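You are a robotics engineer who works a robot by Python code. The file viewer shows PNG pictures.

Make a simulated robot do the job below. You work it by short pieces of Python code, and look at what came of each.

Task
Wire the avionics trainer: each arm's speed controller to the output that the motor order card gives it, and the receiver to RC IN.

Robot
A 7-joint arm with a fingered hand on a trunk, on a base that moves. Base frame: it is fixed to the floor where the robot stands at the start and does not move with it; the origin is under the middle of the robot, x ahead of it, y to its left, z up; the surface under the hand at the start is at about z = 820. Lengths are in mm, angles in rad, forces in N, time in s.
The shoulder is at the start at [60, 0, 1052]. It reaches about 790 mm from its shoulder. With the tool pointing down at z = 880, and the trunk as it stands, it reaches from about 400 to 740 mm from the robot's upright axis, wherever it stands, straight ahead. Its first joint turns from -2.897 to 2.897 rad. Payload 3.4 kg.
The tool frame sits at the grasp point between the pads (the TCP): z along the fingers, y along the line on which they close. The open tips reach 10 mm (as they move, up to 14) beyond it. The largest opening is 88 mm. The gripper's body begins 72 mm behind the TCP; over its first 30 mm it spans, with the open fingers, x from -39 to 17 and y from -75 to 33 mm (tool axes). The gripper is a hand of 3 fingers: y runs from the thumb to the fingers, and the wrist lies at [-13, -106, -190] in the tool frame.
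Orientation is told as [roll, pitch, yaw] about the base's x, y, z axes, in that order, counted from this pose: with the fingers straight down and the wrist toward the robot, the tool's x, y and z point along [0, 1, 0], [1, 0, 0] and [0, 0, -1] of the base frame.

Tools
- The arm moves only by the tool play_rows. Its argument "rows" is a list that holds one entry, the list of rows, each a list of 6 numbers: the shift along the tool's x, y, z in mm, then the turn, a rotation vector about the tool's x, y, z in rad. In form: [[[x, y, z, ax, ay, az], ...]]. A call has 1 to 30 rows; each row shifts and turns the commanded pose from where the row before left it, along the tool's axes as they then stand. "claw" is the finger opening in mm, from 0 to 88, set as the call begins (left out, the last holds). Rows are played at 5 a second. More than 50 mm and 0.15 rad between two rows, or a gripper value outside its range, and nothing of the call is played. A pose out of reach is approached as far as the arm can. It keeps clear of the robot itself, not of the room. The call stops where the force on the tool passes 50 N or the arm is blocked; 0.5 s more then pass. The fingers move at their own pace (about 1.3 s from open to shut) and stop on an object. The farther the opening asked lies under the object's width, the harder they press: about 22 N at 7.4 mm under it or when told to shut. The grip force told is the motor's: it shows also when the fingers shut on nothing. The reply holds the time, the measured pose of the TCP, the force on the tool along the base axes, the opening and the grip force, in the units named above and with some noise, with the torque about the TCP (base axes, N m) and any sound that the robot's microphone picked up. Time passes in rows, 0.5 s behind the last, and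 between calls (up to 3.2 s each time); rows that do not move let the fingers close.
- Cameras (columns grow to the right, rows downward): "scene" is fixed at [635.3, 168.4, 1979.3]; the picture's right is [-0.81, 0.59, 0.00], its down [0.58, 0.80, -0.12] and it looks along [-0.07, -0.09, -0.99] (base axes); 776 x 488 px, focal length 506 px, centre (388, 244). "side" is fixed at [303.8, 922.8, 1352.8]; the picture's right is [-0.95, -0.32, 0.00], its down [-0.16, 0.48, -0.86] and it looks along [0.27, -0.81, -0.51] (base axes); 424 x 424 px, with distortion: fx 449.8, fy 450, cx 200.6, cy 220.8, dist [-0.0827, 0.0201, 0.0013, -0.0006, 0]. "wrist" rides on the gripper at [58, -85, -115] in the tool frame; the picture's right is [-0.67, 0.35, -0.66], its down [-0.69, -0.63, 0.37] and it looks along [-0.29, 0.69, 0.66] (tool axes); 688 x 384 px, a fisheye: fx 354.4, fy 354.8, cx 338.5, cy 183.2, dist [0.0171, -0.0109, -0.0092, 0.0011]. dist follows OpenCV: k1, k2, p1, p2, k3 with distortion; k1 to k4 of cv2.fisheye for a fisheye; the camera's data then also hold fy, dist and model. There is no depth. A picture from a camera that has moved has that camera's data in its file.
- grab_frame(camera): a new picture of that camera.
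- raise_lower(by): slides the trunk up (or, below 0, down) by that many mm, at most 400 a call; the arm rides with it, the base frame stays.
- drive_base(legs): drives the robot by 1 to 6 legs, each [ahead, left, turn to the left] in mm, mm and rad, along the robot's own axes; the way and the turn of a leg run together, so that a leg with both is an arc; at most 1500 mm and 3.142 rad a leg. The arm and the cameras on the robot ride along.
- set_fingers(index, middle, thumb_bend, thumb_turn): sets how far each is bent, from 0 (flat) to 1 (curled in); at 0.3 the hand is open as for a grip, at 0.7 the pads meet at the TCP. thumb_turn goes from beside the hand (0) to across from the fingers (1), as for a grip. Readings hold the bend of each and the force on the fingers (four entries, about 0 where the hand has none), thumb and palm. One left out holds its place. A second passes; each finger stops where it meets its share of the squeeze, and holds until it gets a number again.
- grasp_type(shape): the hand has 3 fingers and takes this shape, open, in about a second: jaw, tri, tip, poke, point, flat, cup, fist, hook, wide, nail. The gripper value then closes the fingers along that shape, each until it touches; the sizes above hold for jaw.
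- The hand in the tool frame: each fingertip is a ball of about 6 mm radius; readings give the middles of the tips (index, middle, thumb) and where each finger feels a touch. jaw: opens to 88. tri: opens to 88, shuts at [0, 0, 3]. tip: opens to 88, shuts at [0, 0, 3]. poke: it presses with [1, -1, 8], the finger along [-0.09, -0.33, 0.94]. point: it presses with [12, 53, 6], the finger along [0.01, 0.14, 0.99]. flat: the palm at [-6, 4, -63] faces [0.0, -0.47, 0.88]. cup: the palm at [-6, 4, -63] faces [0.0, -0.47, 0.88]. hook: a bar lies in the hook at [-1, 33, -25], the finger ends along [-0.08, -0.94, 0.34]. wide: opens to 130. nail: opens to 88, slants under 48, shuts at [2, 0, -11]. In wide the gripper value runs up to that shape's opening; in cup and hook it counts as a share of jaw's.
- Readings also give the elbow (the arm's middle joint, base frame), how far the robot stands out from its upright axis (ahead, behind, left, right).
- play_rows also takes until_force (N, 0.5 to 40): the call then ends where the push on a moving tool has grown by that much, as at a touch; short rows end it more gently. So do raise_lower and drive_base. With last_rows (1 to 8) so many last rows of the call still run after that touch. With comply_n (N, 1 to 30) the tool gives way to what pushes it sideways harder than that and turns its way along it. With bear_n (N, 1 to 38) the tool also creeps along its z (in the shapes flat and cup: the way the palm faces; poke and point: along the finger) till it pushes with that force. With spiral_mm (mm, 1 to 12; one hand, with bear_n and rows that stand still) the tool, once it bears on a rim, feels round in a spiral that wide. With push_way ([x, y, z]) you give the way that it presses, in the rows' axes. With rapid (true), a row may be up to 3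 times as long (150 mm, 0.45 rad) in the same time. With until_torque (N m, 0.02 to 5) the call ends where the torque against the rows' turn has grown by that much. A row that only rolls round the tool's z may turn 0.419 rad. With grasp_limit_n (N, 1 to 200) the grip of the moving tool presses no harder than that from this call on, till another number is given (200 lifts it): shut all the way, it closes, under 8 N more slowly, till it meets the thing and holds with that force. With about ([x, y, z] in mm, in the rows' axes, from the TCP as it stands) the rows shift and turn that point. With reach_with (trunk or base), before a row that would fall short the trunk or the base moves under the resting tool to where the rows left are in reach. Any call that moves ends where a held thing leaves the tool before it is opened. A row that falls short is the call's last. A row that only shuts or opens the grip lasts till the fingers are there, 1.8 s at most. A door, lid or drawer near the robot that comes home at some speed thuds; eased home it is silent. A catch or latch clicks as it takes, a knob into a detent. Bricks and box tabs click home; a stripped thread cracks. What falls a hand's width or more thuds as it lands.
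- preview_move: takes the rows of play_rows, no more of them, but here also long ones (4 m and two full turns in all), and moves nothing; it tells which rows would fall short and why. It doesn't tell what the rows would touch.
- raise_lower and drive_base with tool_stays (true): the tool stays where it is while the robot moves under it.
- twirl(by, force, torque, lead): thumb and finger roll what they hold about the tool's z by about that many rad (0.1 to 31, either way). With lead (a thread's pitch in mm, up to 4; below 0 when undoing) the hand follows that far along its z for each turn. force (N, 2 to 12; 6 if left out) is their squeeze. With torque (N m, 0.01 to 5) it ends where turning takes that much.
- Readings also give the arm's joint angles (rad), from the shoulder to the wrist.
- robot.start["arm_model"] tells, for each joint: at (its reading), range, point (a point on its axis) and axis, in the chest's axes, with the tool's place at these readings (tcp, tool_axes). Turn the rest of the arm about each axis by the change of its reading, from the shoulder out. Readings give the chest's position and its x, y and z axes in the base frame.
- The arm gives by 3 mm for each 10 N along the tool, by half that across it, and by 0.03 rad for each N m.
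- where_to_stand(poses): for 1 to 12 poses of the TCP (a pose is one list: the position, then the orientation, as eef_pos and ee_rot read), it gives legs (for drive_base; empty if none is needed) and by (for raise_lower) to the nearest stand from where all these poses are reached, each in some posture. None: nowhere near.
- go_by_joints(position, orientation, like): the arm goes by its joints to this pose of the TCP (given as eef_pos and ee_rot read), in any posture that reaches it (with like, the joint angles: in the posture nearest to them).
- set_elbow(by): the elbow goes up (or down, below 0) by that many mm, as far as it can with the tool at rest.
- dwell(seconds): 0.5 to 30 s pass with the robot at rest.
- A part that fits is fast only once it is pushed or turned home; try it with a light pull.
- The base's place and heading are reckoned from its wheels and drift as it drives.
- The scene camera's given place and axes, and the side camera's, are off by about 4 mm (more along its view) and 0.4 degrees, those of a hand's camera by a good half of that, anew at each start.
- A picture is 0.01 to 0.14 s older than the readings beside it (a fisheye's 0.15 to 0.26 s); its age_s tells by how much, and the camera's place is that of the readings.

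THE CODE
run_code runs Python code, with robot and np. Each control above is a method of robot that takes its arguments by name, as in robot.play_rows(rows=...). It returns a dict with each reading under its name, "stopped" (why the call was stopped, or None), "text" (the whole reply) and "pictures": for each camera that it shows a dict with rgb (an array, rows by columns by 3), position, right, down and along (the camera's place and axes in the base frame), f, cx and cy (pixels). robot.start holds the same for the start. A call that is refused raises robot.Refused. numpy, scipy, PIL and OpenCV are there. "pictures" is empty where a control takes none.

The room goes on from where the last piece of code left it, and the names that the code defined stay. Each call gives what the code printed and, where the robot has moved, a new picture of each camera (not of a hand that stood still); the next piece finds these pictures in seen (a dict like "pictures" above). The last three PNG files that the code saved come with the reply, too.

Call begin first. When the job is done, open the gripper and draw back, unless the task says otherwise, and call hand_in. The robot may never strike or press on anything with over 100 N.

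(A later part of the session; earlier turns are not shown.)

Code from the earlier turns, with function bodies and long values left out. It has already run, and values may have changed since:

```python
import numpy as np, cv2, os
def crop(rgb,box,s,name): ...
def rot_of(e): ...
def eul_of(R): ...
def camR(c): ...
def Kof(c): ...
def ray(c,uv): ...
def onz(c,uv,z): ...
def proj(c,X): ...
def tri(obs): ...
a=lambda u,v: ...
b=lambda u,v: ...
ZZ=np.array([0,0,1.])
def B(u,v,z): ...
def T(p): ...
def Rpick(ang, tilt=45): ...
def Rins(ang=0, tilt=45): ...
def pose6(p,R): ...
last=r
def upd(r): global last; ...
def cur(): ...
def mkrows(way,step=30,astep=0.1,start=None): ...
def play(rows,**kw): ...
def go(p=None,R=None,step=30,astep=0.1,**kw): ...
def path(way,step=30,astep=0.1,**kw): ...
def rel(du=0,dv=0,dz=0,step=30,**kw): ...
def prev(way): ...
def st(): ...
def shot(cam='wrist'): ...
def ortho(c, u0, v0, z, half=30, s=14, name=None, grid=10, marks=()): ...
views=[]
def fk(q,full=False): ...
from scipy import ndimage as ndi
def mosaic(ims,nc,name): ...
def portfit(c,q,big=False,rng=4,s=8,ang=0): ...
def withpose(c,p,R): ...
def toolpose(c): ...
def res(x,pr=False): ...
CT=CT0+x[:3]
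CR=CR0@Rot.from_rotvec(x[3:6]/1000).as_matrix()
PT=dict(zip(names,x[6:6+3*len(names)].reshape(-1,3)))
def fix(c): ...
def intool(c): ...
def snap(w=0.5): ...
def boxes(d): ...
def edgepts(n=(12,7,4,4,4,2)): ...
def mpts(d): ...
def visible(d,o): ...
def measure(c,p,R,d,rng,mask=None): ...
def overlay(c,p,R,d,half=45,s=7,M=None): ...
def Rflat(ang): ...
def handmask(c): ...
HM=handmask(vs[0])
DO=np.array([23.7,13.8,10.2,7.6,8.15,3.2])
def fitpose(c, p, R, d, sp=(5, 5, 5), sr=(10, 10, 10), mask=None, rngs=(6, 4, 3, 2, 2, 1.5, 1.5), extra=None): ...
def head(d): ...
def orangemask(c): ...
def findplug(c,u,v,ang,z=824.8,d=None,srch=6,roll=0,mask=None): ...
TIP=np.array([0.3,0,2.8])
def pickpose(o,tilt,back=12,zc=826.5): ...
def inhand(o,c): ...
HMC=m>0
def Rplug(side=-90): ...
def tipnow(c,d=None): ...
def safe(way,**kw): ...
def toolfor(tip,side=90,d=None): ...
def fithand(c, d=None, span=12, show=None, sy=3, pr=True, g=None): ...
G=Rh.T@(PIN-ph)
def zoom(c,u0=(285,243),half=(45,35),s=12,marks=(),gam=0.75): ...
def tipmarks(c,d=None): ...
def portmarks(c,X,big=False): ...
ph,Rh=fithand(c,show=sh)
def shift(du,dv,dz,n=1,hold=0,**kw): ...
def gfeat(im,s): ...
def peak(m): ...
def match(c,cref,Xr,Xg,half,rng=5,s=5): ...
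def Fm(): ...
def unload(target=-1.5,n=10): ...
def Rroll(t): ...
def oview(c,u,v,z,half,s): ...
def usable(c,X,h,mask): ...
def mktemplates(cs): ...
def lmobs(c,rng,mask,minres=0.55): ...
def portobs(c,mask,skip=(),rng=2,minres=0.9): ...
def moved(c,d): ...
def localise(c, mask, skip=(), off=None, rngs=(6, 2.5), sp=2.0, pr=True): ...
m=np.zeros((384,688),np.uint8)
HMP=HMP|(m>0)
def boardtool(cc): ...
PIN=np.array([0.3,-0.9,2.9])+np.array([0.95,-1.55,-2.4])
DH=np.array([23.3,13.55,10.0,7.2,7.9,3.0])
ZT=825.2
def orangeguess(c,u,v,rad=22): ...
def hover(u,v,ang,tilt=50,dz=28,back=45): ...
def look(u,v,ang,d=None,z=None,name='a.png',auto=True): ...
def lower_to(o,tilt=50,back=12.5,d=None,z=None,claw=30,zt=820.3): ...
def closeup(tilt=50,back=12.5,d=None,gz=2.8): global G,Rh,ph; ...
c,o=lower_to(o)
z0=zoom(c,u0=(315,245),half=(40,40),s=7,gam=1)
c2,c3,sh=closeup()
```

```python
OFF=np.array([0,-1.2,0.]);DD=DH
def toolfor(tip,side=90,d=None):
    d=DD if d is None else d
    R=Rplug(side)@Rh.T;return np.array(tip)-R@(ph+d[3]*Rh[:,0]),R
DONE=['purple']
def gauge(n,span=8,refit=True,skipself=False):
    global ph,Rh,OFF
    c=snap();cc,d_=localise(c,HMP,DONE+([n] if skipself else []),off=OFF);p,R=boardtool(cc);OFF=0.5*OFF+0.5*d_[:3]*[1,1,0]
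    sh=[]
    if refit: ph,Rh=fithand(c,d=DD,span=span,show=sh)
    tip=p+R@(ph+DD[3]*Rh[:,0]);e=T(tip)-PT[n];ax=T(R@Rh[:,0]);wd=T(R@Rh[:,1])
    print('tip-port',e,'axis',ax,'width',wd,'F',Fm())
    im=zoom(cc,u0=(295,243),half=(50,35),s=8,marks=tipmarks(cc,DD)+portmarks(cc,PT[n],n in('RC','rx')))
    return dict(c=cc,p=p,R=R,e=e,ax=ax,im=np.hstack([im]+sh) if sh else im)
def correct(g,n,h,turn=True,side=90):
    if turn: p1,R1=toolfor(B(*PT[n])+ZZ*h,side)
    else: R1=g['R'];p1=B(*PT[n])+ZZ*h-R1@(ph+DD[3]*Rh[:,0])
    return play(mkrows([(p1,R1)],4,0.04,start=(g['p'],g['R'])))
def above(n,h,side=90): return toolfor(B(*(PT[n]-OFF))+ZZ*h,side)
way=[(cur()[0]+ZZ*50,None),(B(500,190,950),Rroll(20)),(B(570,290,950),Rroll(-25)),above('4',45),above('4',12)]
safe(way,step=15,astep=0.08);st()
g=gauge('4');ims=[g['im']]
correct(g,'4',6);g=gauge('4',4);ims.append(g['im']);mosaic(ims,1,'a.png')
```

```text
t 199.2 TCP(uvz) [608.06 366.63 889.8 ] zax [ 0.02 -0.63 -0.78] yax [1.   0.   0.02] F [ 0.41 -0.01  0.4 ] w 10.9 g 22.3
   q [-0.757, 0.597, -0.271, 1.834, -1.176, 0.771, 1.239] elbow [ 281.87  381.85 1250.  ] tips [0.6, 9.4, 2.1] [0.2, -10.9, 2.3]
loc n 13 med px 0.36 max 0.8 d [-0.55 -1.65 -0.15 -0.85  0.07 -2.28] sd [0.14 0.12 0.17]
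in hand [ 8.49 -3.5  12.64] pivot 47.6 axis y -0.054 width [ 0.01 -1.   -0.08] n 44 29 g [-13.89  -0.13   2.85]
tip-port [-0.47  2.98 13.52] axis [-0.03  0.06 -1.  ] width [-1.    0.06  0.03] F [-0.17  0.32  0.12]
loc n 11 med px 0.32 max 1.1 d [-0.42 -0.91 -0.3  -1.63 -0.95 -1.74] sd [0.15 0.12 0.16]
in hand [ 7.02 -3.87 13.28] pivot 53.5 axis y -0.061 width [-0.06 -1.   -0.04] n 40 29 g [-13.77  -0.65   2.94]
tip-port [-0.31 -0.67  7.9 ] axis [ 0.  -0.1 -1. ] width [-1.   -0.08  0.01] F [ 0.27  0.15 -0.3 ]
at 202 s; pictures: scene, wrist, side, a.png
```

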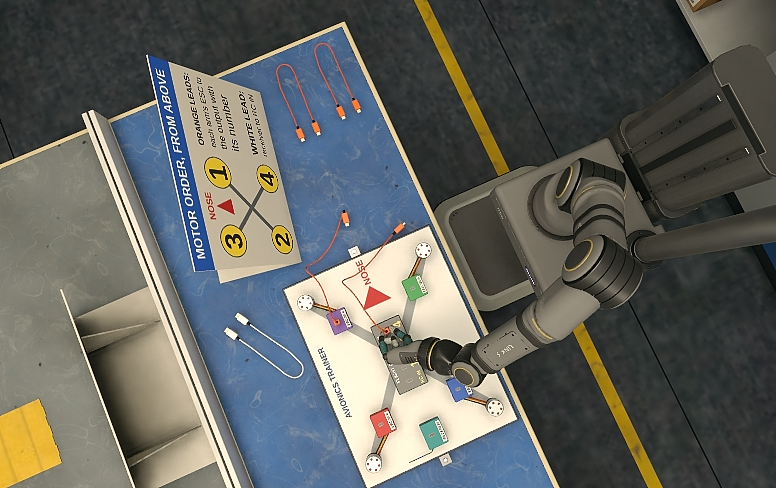

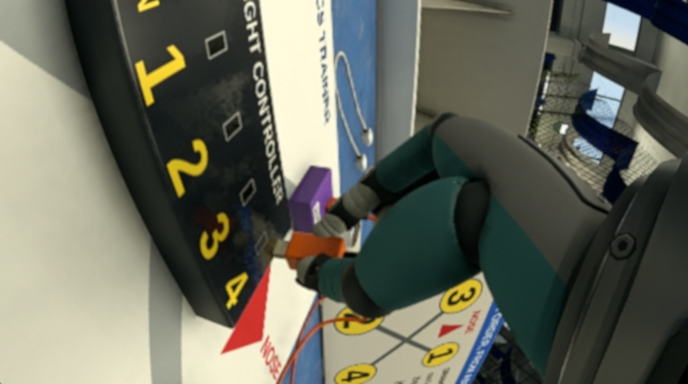

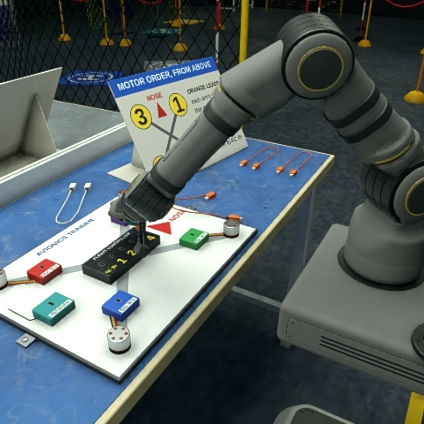

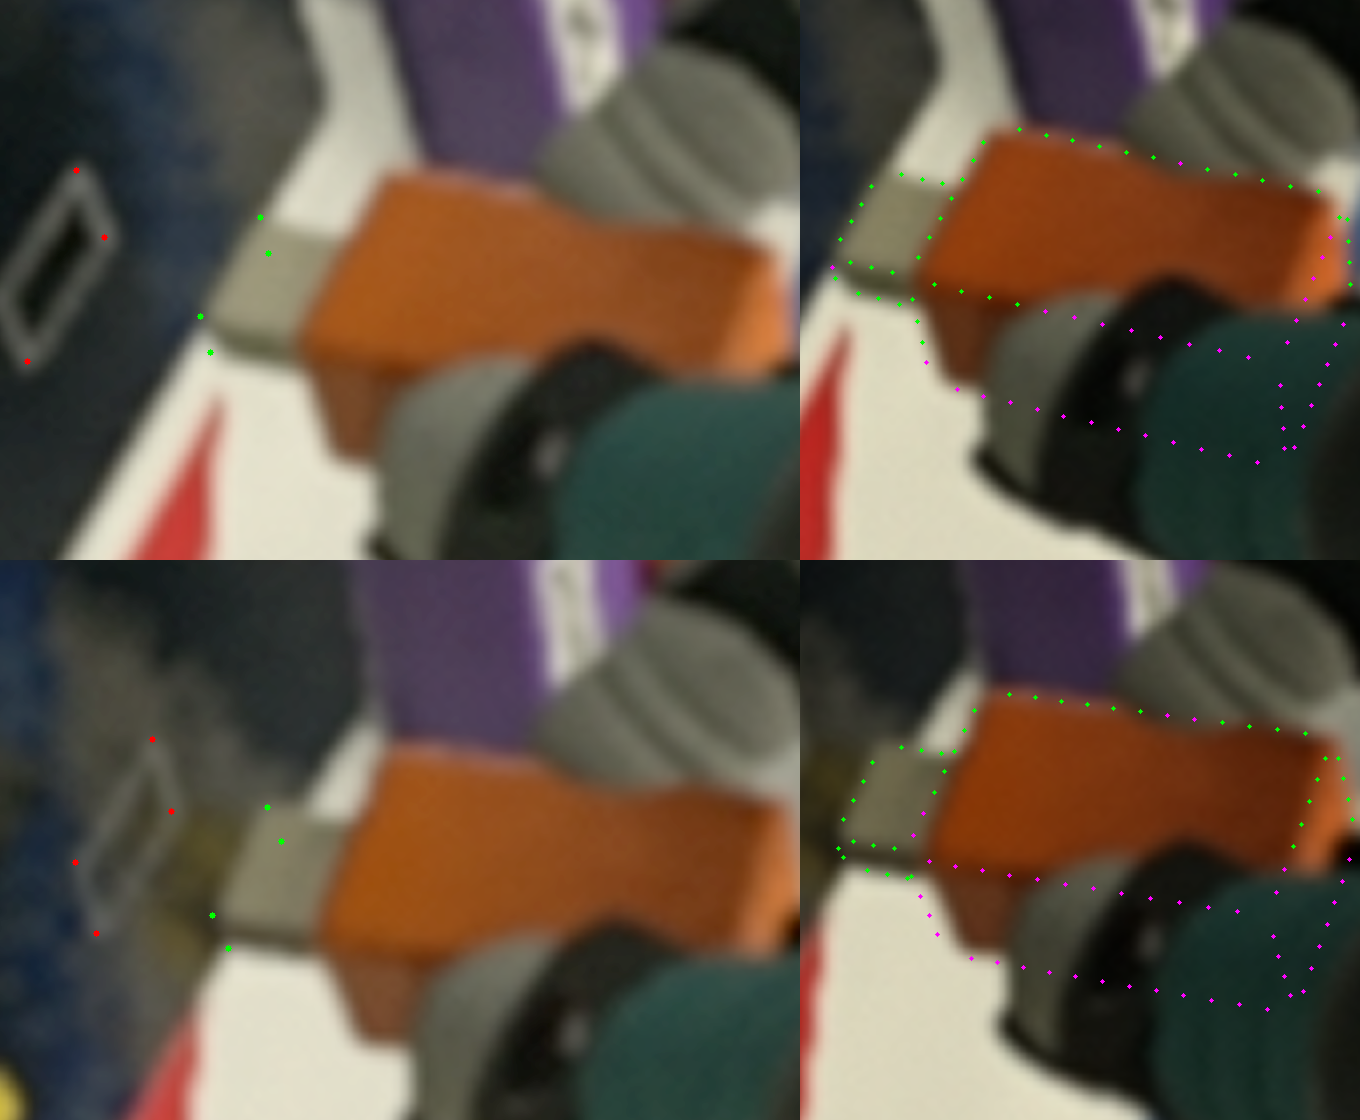

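```python
zs=[]
for k in range(6):
    c=snap(0.6);r=last;print(r['clock'],r['grasp_force'],r['gripper_width'],r['fingertips'][0],r['fingertips'][2],r.get('touch'),r['finger forces']);fithand(c,d=DD,span=4);zs.append(zoom(c,u0=(312,247),half=(45,35),s=6))
mosaic(zs,3,'a.png');crop(shot('side')['rgb'],(60,150,280,290),5,'b.png')
```

```text
203.5 21.5 11.0 [1.2, 10.4, 1.9] [-0.6, -10.0, 2.0] [[1.0, 7.3, 2.4], None, [0.5, -6.5, 2.3]] [18.8, 0.0, 0.1, 0.0, 18.8, 0.1]
in hand [ 7.4  -3.42 13.69] pivot 53.3 axis y -0.037 width [-0.04 -1.   -0.02] n 40 28 g [-14.27  -0.5    2.95]
204.1 22.2 11.0 [1.2, 10.4, 1.9] [-0.6, -10.0, 2.0] [[0.5, 6.8, 2.6], None, [0.7, -7.2, 2.1]] [18.8, 0.0, 0.0, 0.0, 18.8, 0.1]
in hand [ 7.37 -3.43 13.68] pivot 53.3 axis y -0.034 width [-0.03 -1.   -0.02] n 40 25 g [-14.25  -0.54   2.97]
204.7 22.2 11.0 [1.2, 10.4, 1.9] [-0.6, -10.0, 2.0] [[1.1, 6.5, 1.3], None, [0.0, -6.4, 1.4]] [18.9, 0.0, 0.0, 0.1, 18.8, 0.0]
in hand [ 7.53 -3.55 13.52] pivot 52.6 axis y -0.043 width [-0.04 -1.   -0.03] n 42 26 g [-14.19  -0.52   2.91]
205.3 21.7 11.0 [1.2, 10.4, 1.9] [-0.6, -10.0, 2.0] [[0.3, 6.8, 1.2], None, [0.4, -6.9, 2.2]] [18.8, 0.0, 0.0, 0.0, 18.8, 0.1]
in hand [ 7.42 -3.43 13.59] pivot 52.8 axis y -0.044 width [-0.03 -1.   -0.03] n 46 28 g [-14.19  -0.36   2.99]
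205.9 22.1 10.9 [0.5, 9.5, 1.1] [2.7, -10.8, 2.1] [[0.7, 6.1, 1.9], None, [3.5, -7.0, 1.7]] [18.4, 0.0, 0.1, 0.0, 18.4, 0.0]
in hand [ 9.51 -2.59 14.05] pivot 48.8 axis y 0.031 width [ 0.   -1.    0.04] n 28 20 g [-15.63  -0.69   2.69]
206.7 21.9 10.9 [0.5, 9.5, 1.1] [2.7, -10.8, 2.1] [[1.2, 6.6, 1.9], None, [1.8, -6.3, 1.5]] [18.3, 0.0, 0.0, 0.0, 18.3, 0.0]
in hand [ 9.61 -2.72 13.7 ] pivot 47.7 axis y 0.024 width [-0.   -1.    0.03] n 29 20 g [-15.38  -0.71   2.69]
at 207 s; pictures: scene, wrist, side, a.png, b.png
```

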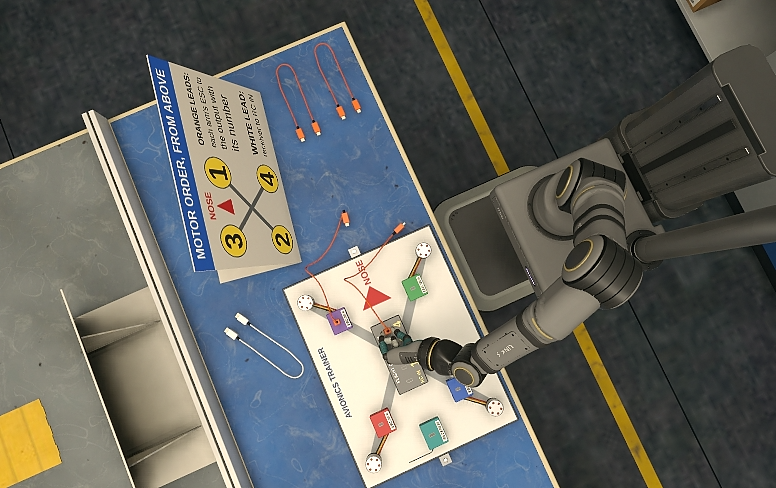

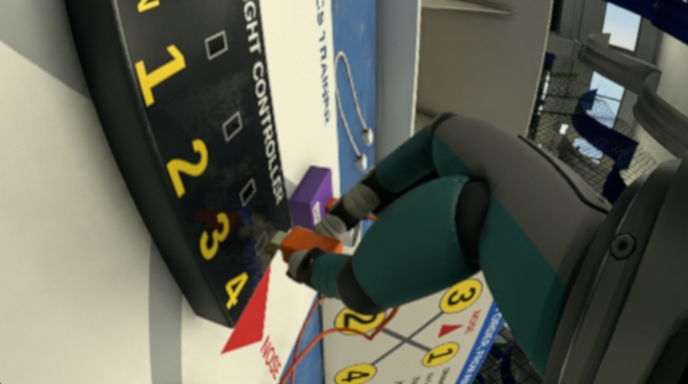

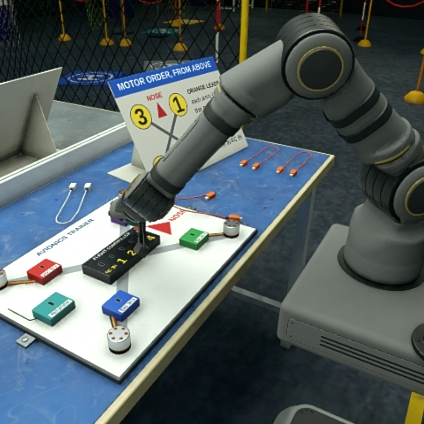

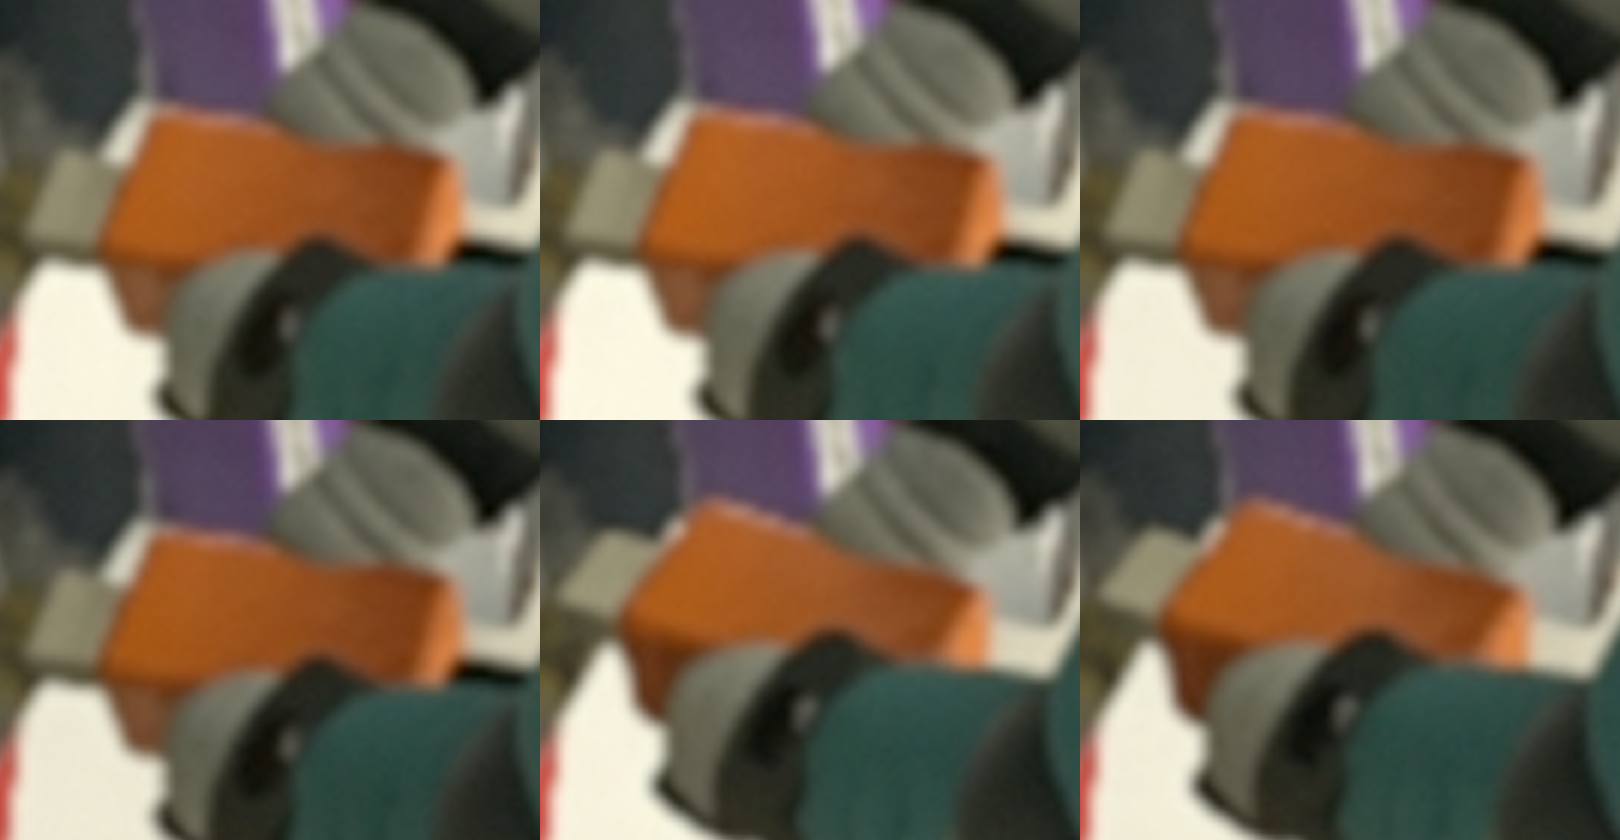

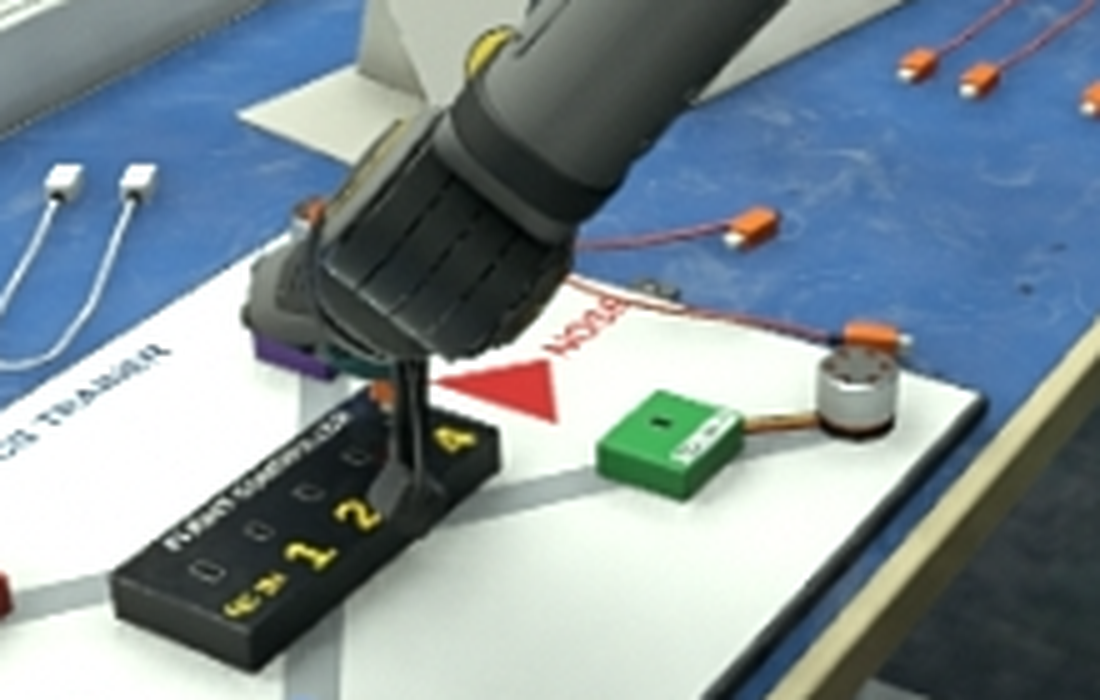

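```python
play([[0]*6]*3,grasp_limit_n=10)
zs=[]
for k in range(6):
    c=snap(0.6);r=last;print(r['clock'],r['grasp_force'],r['gripper_width'],r['fingertips'][0],r['fingertips'][2],r.get('touch'),r['finger forces']);zs.append(zoom(c,u0=(312,247),half=(45,35),s=6))
mosaic(zs,3,'a.png')
```

```text
208.3 9.7 12.2 [1.5, 8.5, 3.3] [-0.2, -11.6, 2.4] [[0.9, 6.0, 2.3], None, [0.5, -6.8, 2.6]] [7.9, 0.1, 0.0, 0.0, 7.8, 0.0]
208.9 10.4 12.2 [1.5, 8.5, 3.3] [-0.2, -11.6, 2.4] [[1.4, 5.9, 2.8], None, [-0.1, -8.0, 1.9]] [7.8, 0.0, 0.0, 0.1, 7.8, 0.1]
209.5 9.9 12.2 [1.5, 8.5, 3.3] [-0.2, -11.6, 2.4] [[0.6, 6.1, 1.9], None, [-0.5, -7.3, 1.1]] [7.7, 0.1, 0.1, 0.1, 7.8, 0.1]
210.1 9.9 12.2 [1.5, 8.5, 3.3] [-0.2, -11.6, 2.4] [[1.1, 5.2, 1.7], None, [0.7, -7.4, 1.4]] [7.8, 0.1, 0.0, 0.1, 7.7, 0.0]
210.7 9.6 12.2 [1.5, 8.5, 3.3] [-0.2, -11.6, 2.4] [[0.9, 5.4, 1.8], None, [-0.1, -8.5, 2.7]] [7.8, 0.0, 0.0, 0.0, 7.8, 0.0]
211.3 10.1 12.2 [1.5, 8.5, 3.3] [-0.2, -11.6, 2.4] [[1.0, 5.9, 1.8], None, [-0.3, -8.0, 2.3]] [7.7, 0.1, 0.0, 0.0, 7.8, 0.0]
at 211 s; pictures: scene, wrist, side, a.png
```

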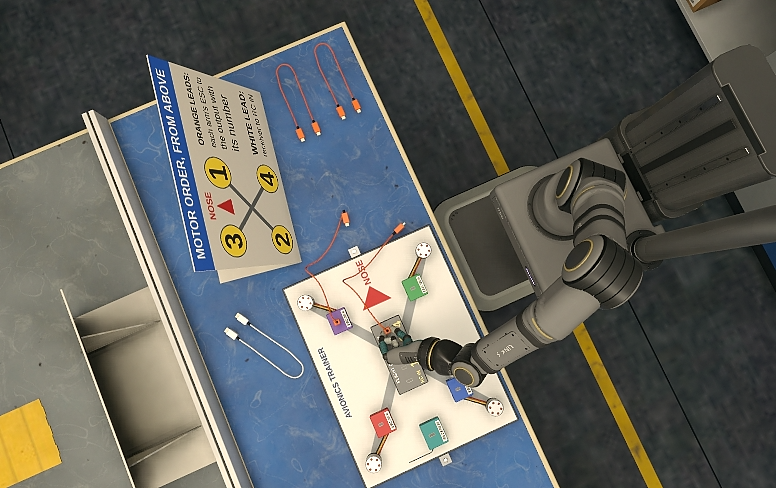

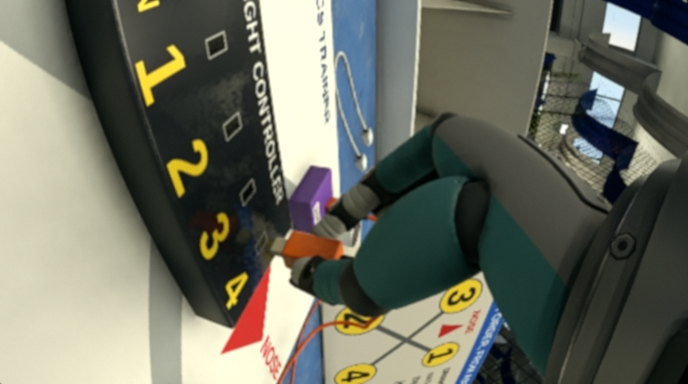

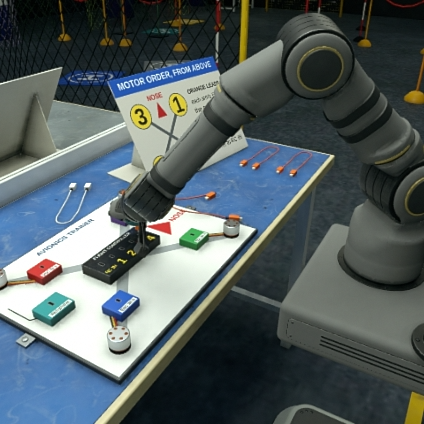

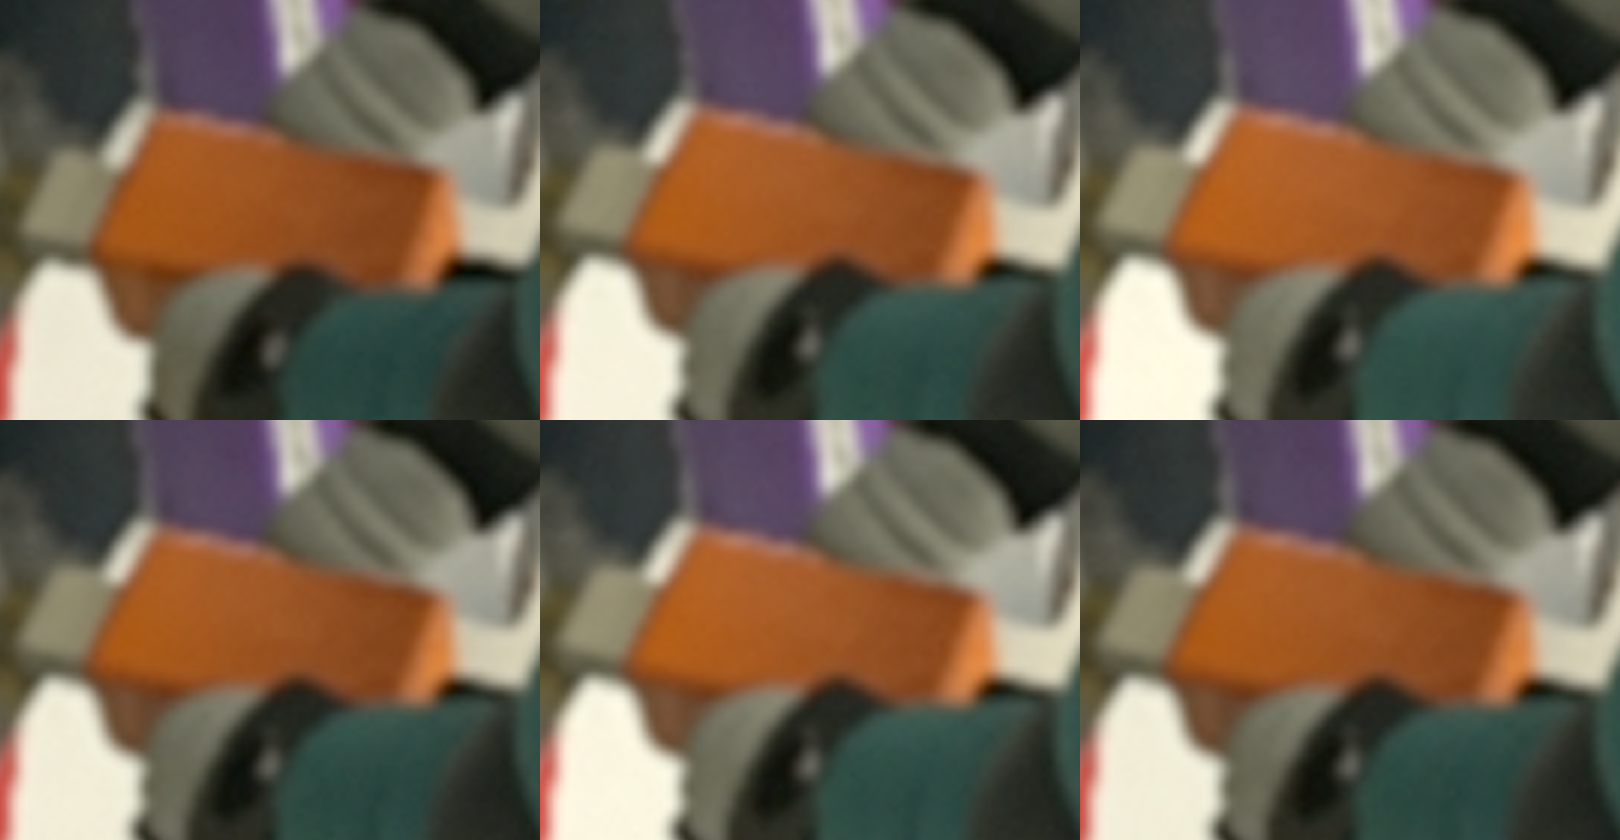

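```python
g=gauge('4',8)
correct(g,'4',4);g=gauge('4',4);ims=[g['im']]
correct(g,'4',2.5,turn=False);g=gauge('4',4)
if np.hypot(*g['e'][:2])>0.5: shift(-g['e'][0],-g['e'][1],0)
r=shift(0,0,-8,n=16,until_force=2.5);g=gauge('4',8,skipself=True);ims.append(g['im']);mosaic(ims,1,'a.png')
```

```text
loc n 11 med px 0.32 max 1.0 d [-0.38 -0.92 -0.31 -1.52 -0.99 -1.76] sd [0.15 0.12 0.16]
in hand [ 8.   -3.58 13.9 ] pivot 51.3 axis y 0.006 width [ 0.03 -1.   -0.02] n 43 32 g [-14.67  -1.12   3.15]
tip-port [ 0.53 -0.04  6.77] axis [ 0.07 -0.06 -1.  ] width [-1.   -0.03 -0.06] F [ 0.07  0.13 -0.21]
loc n 12 med px 0.28 max 0.7 d [-0.02 -0.93  0.01 -1.53 -0.08 -1.47] sd [0.13 0.11 0.16]
in hand [ 7.82 -3.78 14.  ] pivot 52.2 axis y 0.006 width [ 0.04 -1.   -0.02] n 44 33 g [-14.69  -1.28   3.14]
tip-port [-0.06 -1.02  3.08] axis [ 0.   -0.02 -1.  ] width [-1.    0.01 -0.  ] F [-0.13  0.02 -0.31]
loc n 12 med px 0.24 max 0.8 d [ 0.09 -0.97  1.09 -1.88 -0.91 -1.94] sd [0.13 0.1  0.16]
in hand [ 8.27 -2.91 13.85] pivot 50.4 axis y 0.031 width [ 0.04 -1.    0.  ] n 44 28 g [-14.74  -0.82   3.12]
tip-port [1.15 1.53 2.49] axis [ 0.02  0.01 -1.  ] width [-1.    0.   -0.02] F [-0.09  0.54 -0.25]
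STOPPED: stopped in row 12: the force on the tool changed by as much as was asked; the commanded pose now lies on the row's line, as far along as the tool got
loc n 12 med px 0.25 max 1.1 d [-0.18 -0.5  -0.45 -1.6   0.21 -1.21] sd [0.12 0.1  0.15]
in hand [ 7.99 -2.59 13.3 ] pivot 49.9 axis y 0.038 width [ 0.05 -1.    0.01] n 44 31 g [-14.11  -0.59   3.12]
tip-port [-0.36 -0.51 -0.72] axis [ 0.03  0.02 -1.  ] width [-1.    0.   -0.03] F [0.58 0.47 0.72]
at 219 s; pictures: scene, wrist, side, a.png
```

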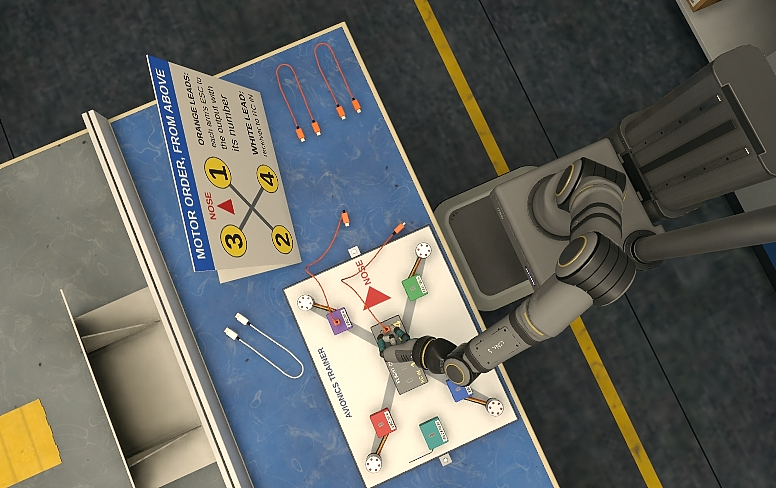

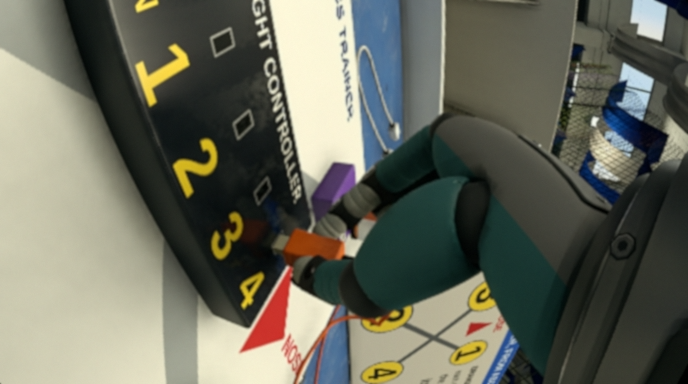

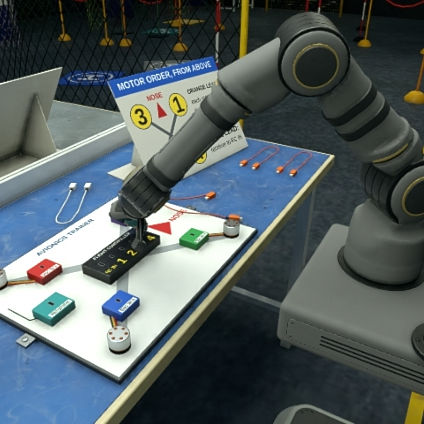

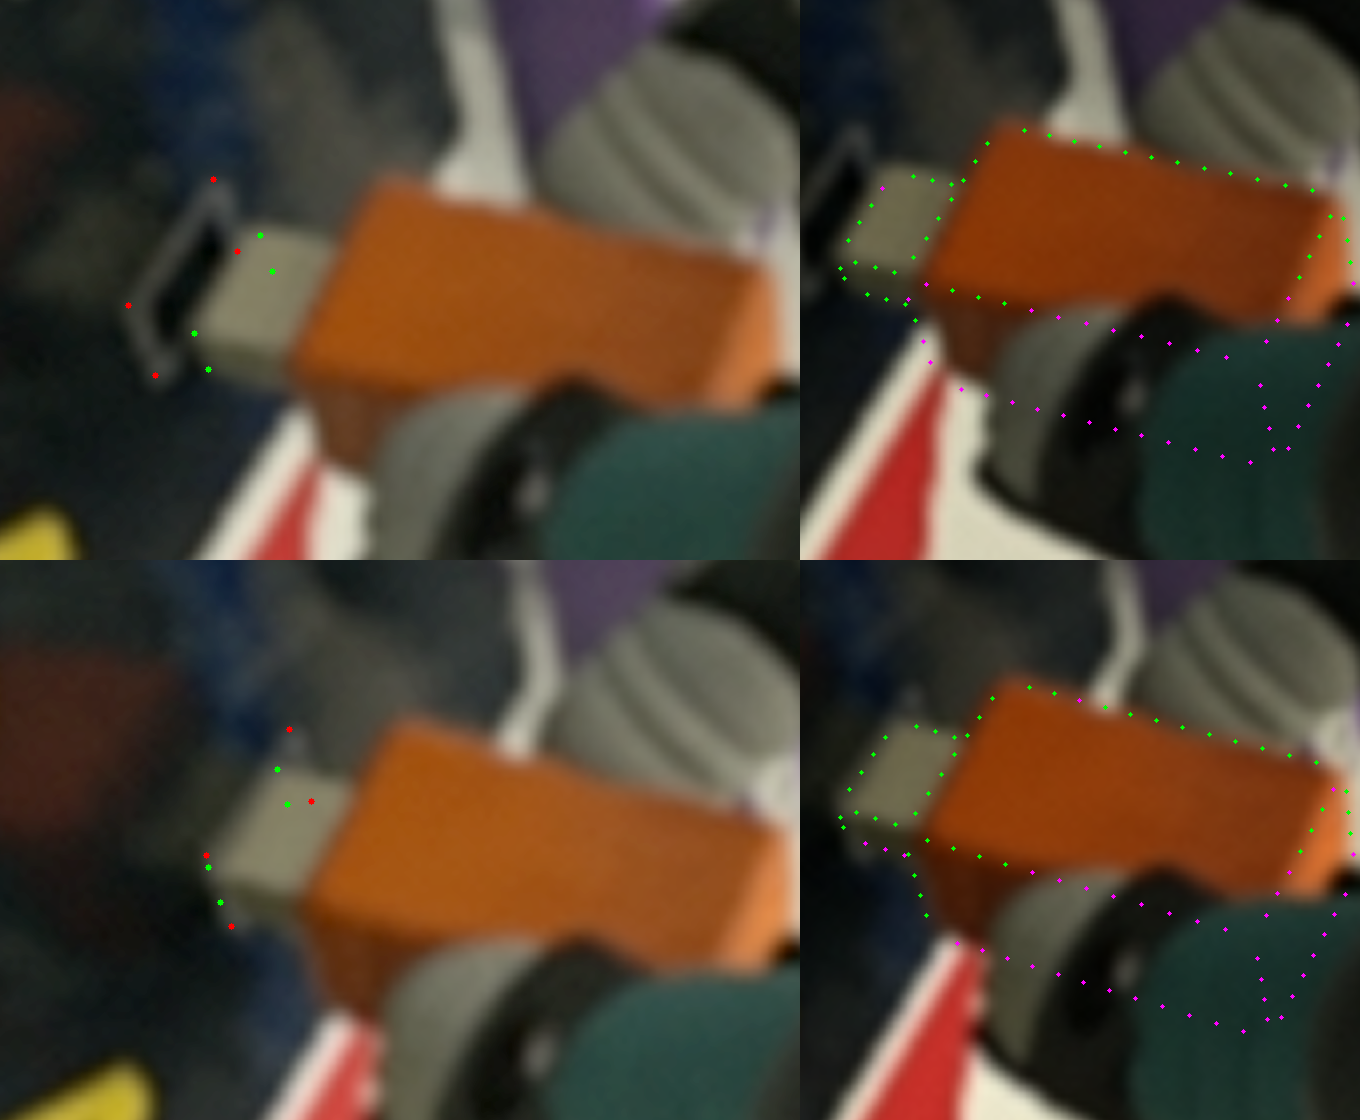

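```python
import io,contextlib
def quiet(f,*a,**k):
    with contextlib.redirect_stdout(io.StringIO()): return f(*a,**k)
def push(n,nmax=16,fmax=15,step=1.2,strong=False,deep=-1.8):
    global G
    zs=[];snapped=False
    for k in range(nmax):
        r=shift(0,0,-step,n=2,hold=3);F=Fm();hd=r.get('heard')
        g=quiet(gauge,n,4,skipself=True);G[0]=0.5*G[0]+0.5*(Rh.T@(PIN-ph))[0]
        print(k,'F',F,'tip',g['e'],'axis',g['ax'][:2],'gx %.1f'%G[0],'grip',r['grasp_force'],hd or '');zs.append(zoom(g['c'],u0=(300,243),half=(45,32),s=5))
        if hd: snapped=True
        if snapped and F[2]>9: break
        if F[2]>fmax: break
        if F[2]>5 and g['e'][2]>deep and not snapped: print('does not sink');break
        if not strong and g['e'][2]<-2.2 and F[2]>3: play([[0]*6],grasp_limit_n=18);strong=True
        if np.hypot(*F[:2])>0.8: shift(*np.clip(F[:2]*0.18,-.5,.5),0)
    mosaic(zs[-12:],3,'b.png');return snapped
ok=push('4');print(ok)
```

```text
0 F [0.15 0.19 1.02] tip [-1.37  0.95 -0.22] axis [-0.04  0.08] gx -14.0 grip 10.5 
1 F [-0.47  0.37  3.02] tip [-1.3   0.93 -0.36] axis [-0.04  0.1 ] gx -13.7 grip 10.1 
2 F [0.84 0.73 6.05] tip [-0.83  0.52 -0.72] axis [-0.02  0.11] gx -13.2 grip 10.3 
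does not sink
False
at 223 s; pictures: scene, wrist, side, b.png
```

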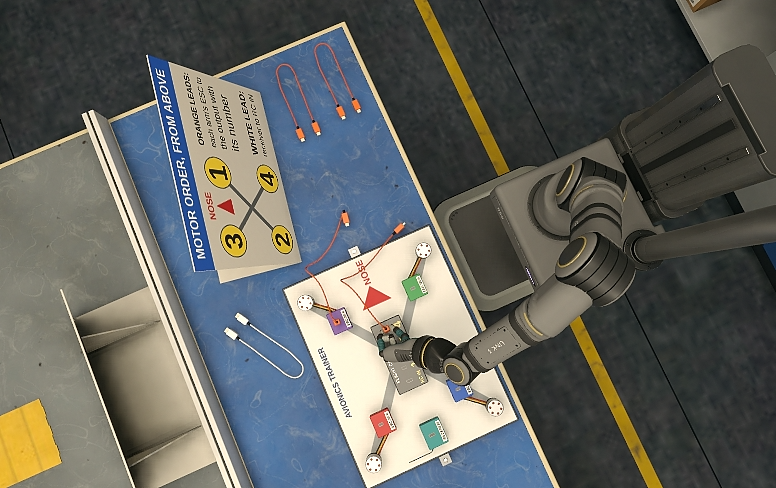

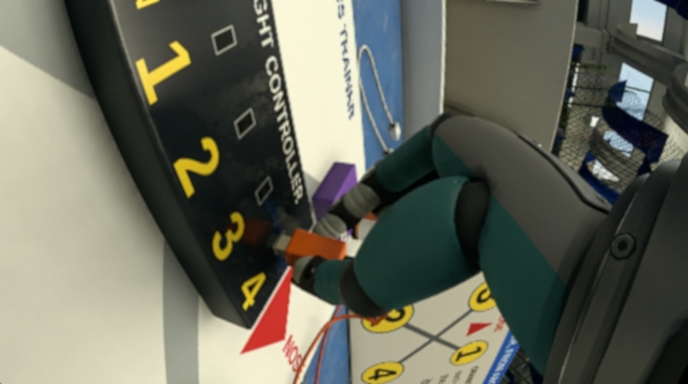

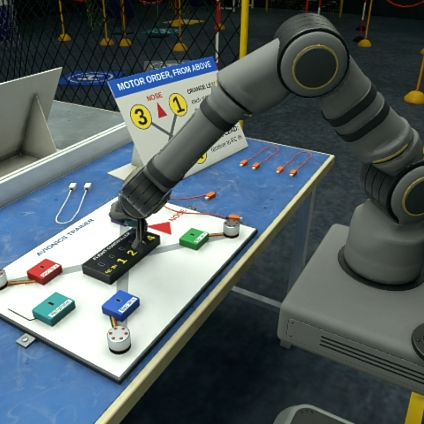

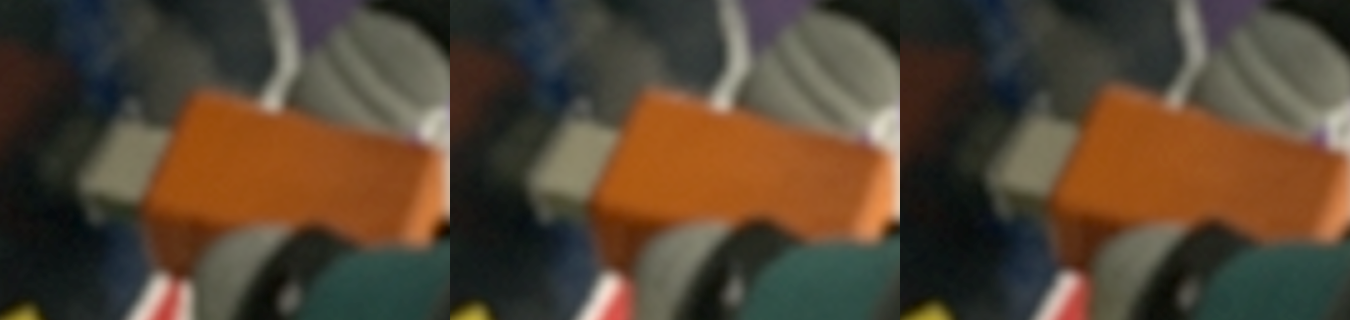

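```python
def onplane(g,n,dz=0.0):
    return T(onz(g['c'],proj(intool(g['c']),ph+DD[3]*Rh[:,0]),PT[n][2]+dz))-PT[n]
shift(0,0,2.2,n=2,hold=2);g=gauge('4',4,skipself=True);e=onplane(g,'4');print('on plane',e);ims=[g['im']]
shift(0,0,3,n=2);g=gauge('4',4);ims.append(g['im']);mosaic(ims,1,'a.png')
```

```text
loc n 12 med px 0.26 max 1.1 d [-0.48 -1.35 -0.27 -1.88  0.1  -0.54] sd [0.12 0.1  0.15]
in hand [ 8.62 -2.94 12.29] pivot 46.0 axis y 0.019 width [ 0.05 -1.   -0.02] n 40 27 g [-13.59  -0.61   2.92]
tip-port [-0.68  0.48 -0.72] axis [ 0.01  0.09 -1.  ] width [-1.    0.02 -0.01] F [0.89 0.11 2.38]
on plane [-1.49  1.57  0.  ]
loc n 12 med px 0.24 max 0.7 d [-0.66 -1.45  0.06 -1.23 -0.56 -2.02] sd [0.12 0.1  0.15]
in hand [ 8.85 -3.46 12.67] pivot 46.0 axis y -0.010 width [ 0.   -1.   -0.01] n 41 27 g [-14.04  -0.84   3.  ]
tip-port [-0.91 -0.32  2.07] axis [-0.02  0.09 -1.  ] width [-1.   -0.02  0.02] F [0.19 0.14 0.01]
at 226 s; pictures: scene, wrist, side, a.png
```

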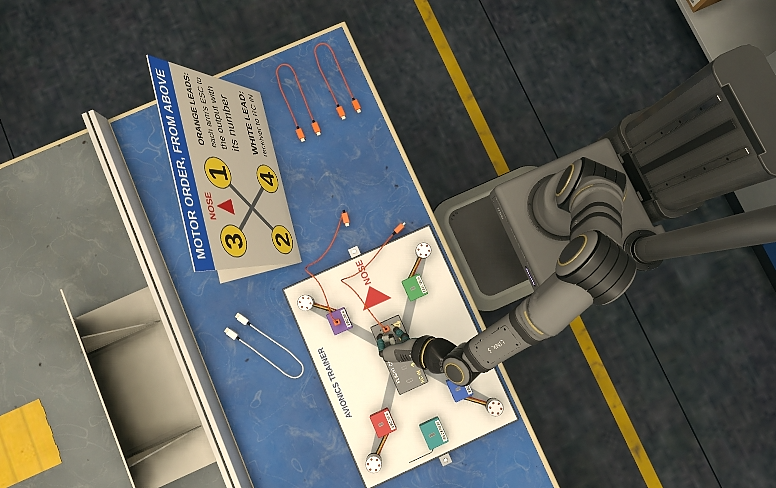

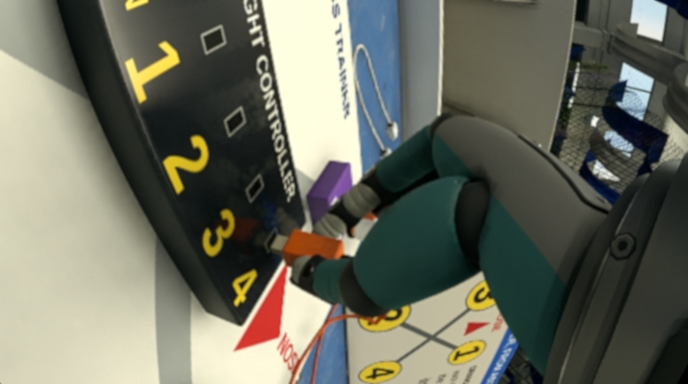

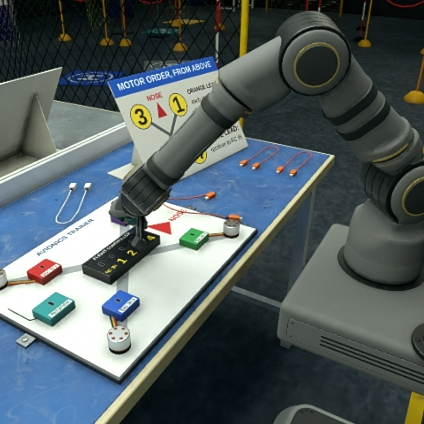

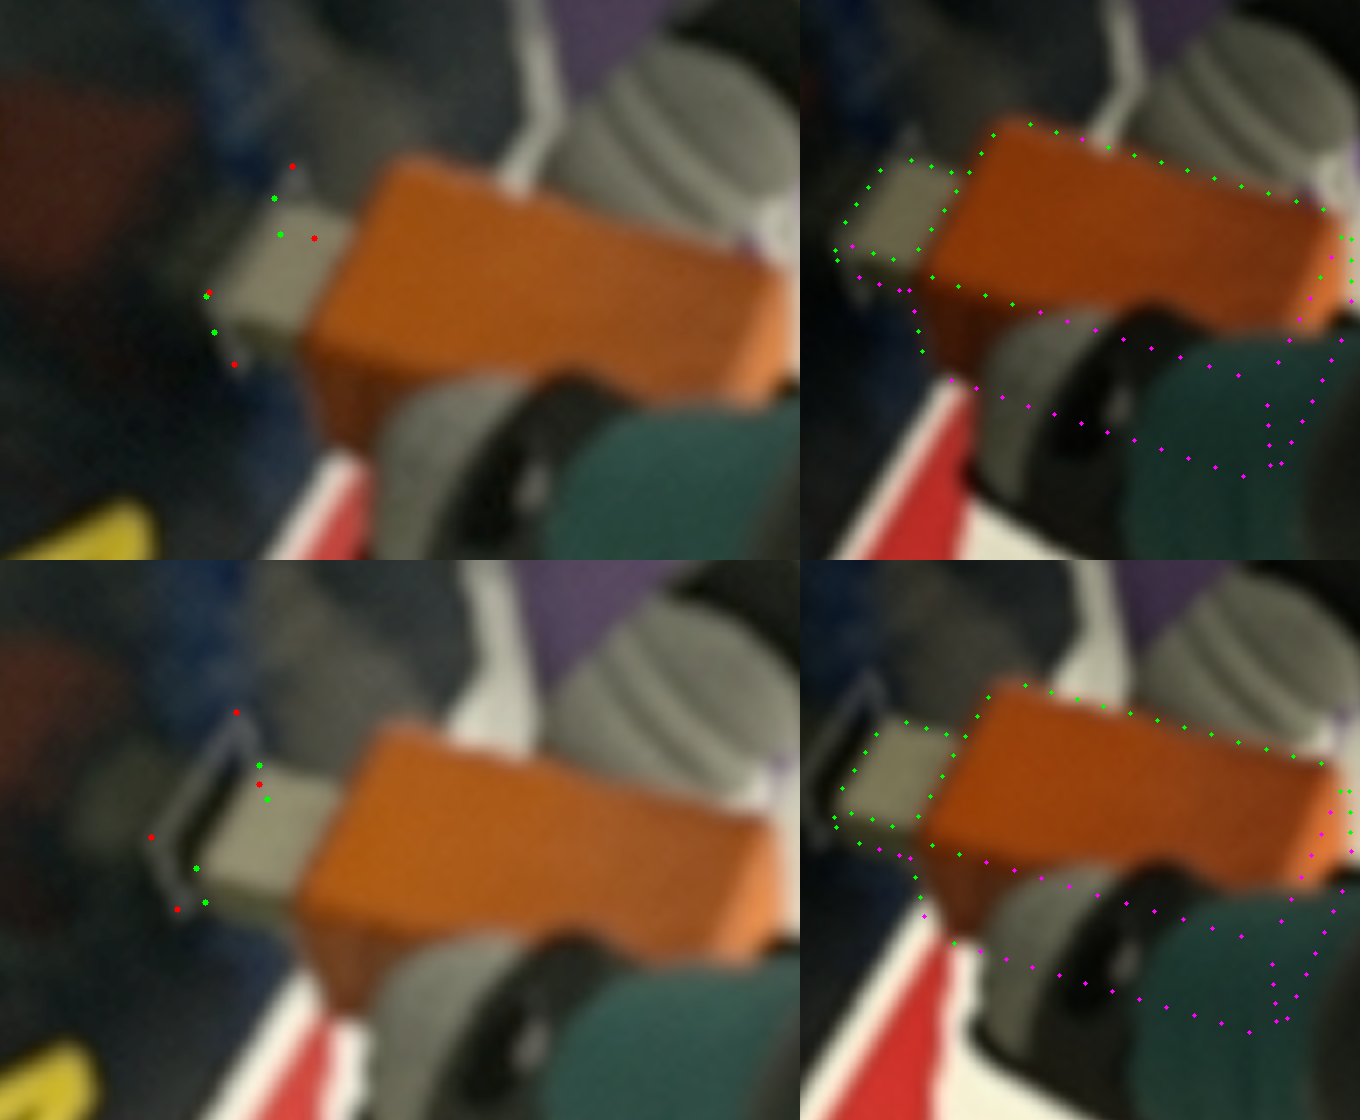

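```python
BIAS=np.array([0.5,-0.7,0])
def correct(g,n,h,turn=True,side=90):
    tg=B(*(PT[n]+BIAS))+ZZ*h
    if turn: p1,R1=toolfor(tg,side)
    else: R1=g['R'];p1=tg-R1@(ph+DD[3]*Rh[:,0])
    return play(mkrows([(p1,R1)],4,0.04,start=(g['p'],g['R'])))
correct(g,'4',2.5);g=gauge('4',4);ims=[g['im']]
e=g['e']-BIAS
if np.hypot(*e[:2])>0.4: shift(-e[0],-e[1],0);g=gauge('4',4)
r=shift(0,0,-8,n=16,until_force=2.5);g=gauge('4',8,skipself=True);ims.append(g['im']);mosaic(ims,1,'a.png');print(onplane(g,'4'))
ok=push('4');print(ok)
```

```text
loc n 10 med px 0.30 max 0.7 d [-0.2  -1.3  -0.1  -1.63 -1.52  0.03] sd [0.13 0.12 0.15]
in hand [ 8.76 -3.66 12.38] pivot 45.5 axis y -0.027 width [ 0.02 -1.   -0.05] n 40 27 g [-13.77  -0.7    3.  ]
tip-port [0.69 0.16 2.65] axis [-0.01  0.01 -1.  ] width [-1.    0.03  0.01] F [-0.28 -0.16 -0.24]
loc n 9 med px 0.32 max 0.7 d [-0.13 -0.    0.37 -2.24 -1.    0.8 ] sd [0.14 0.12 0.16]
in hand [ 8.93 -3.81 12.2 ] pivot 44.7 axis y -0.033 width [ 0.01 -1.   -0.06] n 40 26 g [-13.72  -0.77   2.96]
tip-port [-0.55 -0.38  2.29] axis [-0.02  0.02 -1.  ] width [-1.    0.03  0.02] F [-0.12  0.26  0.32]
STOPPED: stopped in row 8: the force on the tool changed by as much as was asked; the commanded pose now lies on the row's line, as far along as the tool got
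loc n 9 med px 0.37 max 0.7 d [-0.5  -0.9   0.6  -2.7  -1.24  0.77] sd [0.14 0.12 0.16]
in hand [ 8.57 -3.23 11.95] pivot 45.1 axis y -0.007 width [ 0.02 -1.   -0.03] n 41 27 g [-13.28  -0.59   2.92]
tip-port [ 0.35 -0.93  0.74] axis [ 0.01  0.01 -1.  ] width [-1.    0.02 -0.01] F [-0.06  0.86  1.78]
[ 1.35 -2.36  0.  ]
0 F [-0.48  0.68  2.77] tip [ 0.38 -1.17  0.64] axis [ 0.01 -0.03] gx -13.2 grip 10.3 
1 F [-0.01  0.88  5.29] tip [ 1.38 -2.63  0.2 ] axis [ 0.05 -0.13] gx -13.2 grip 10.5 
does not sink
False
at 235 s; pictures: scene, wrist, side, a.png, b.png
```

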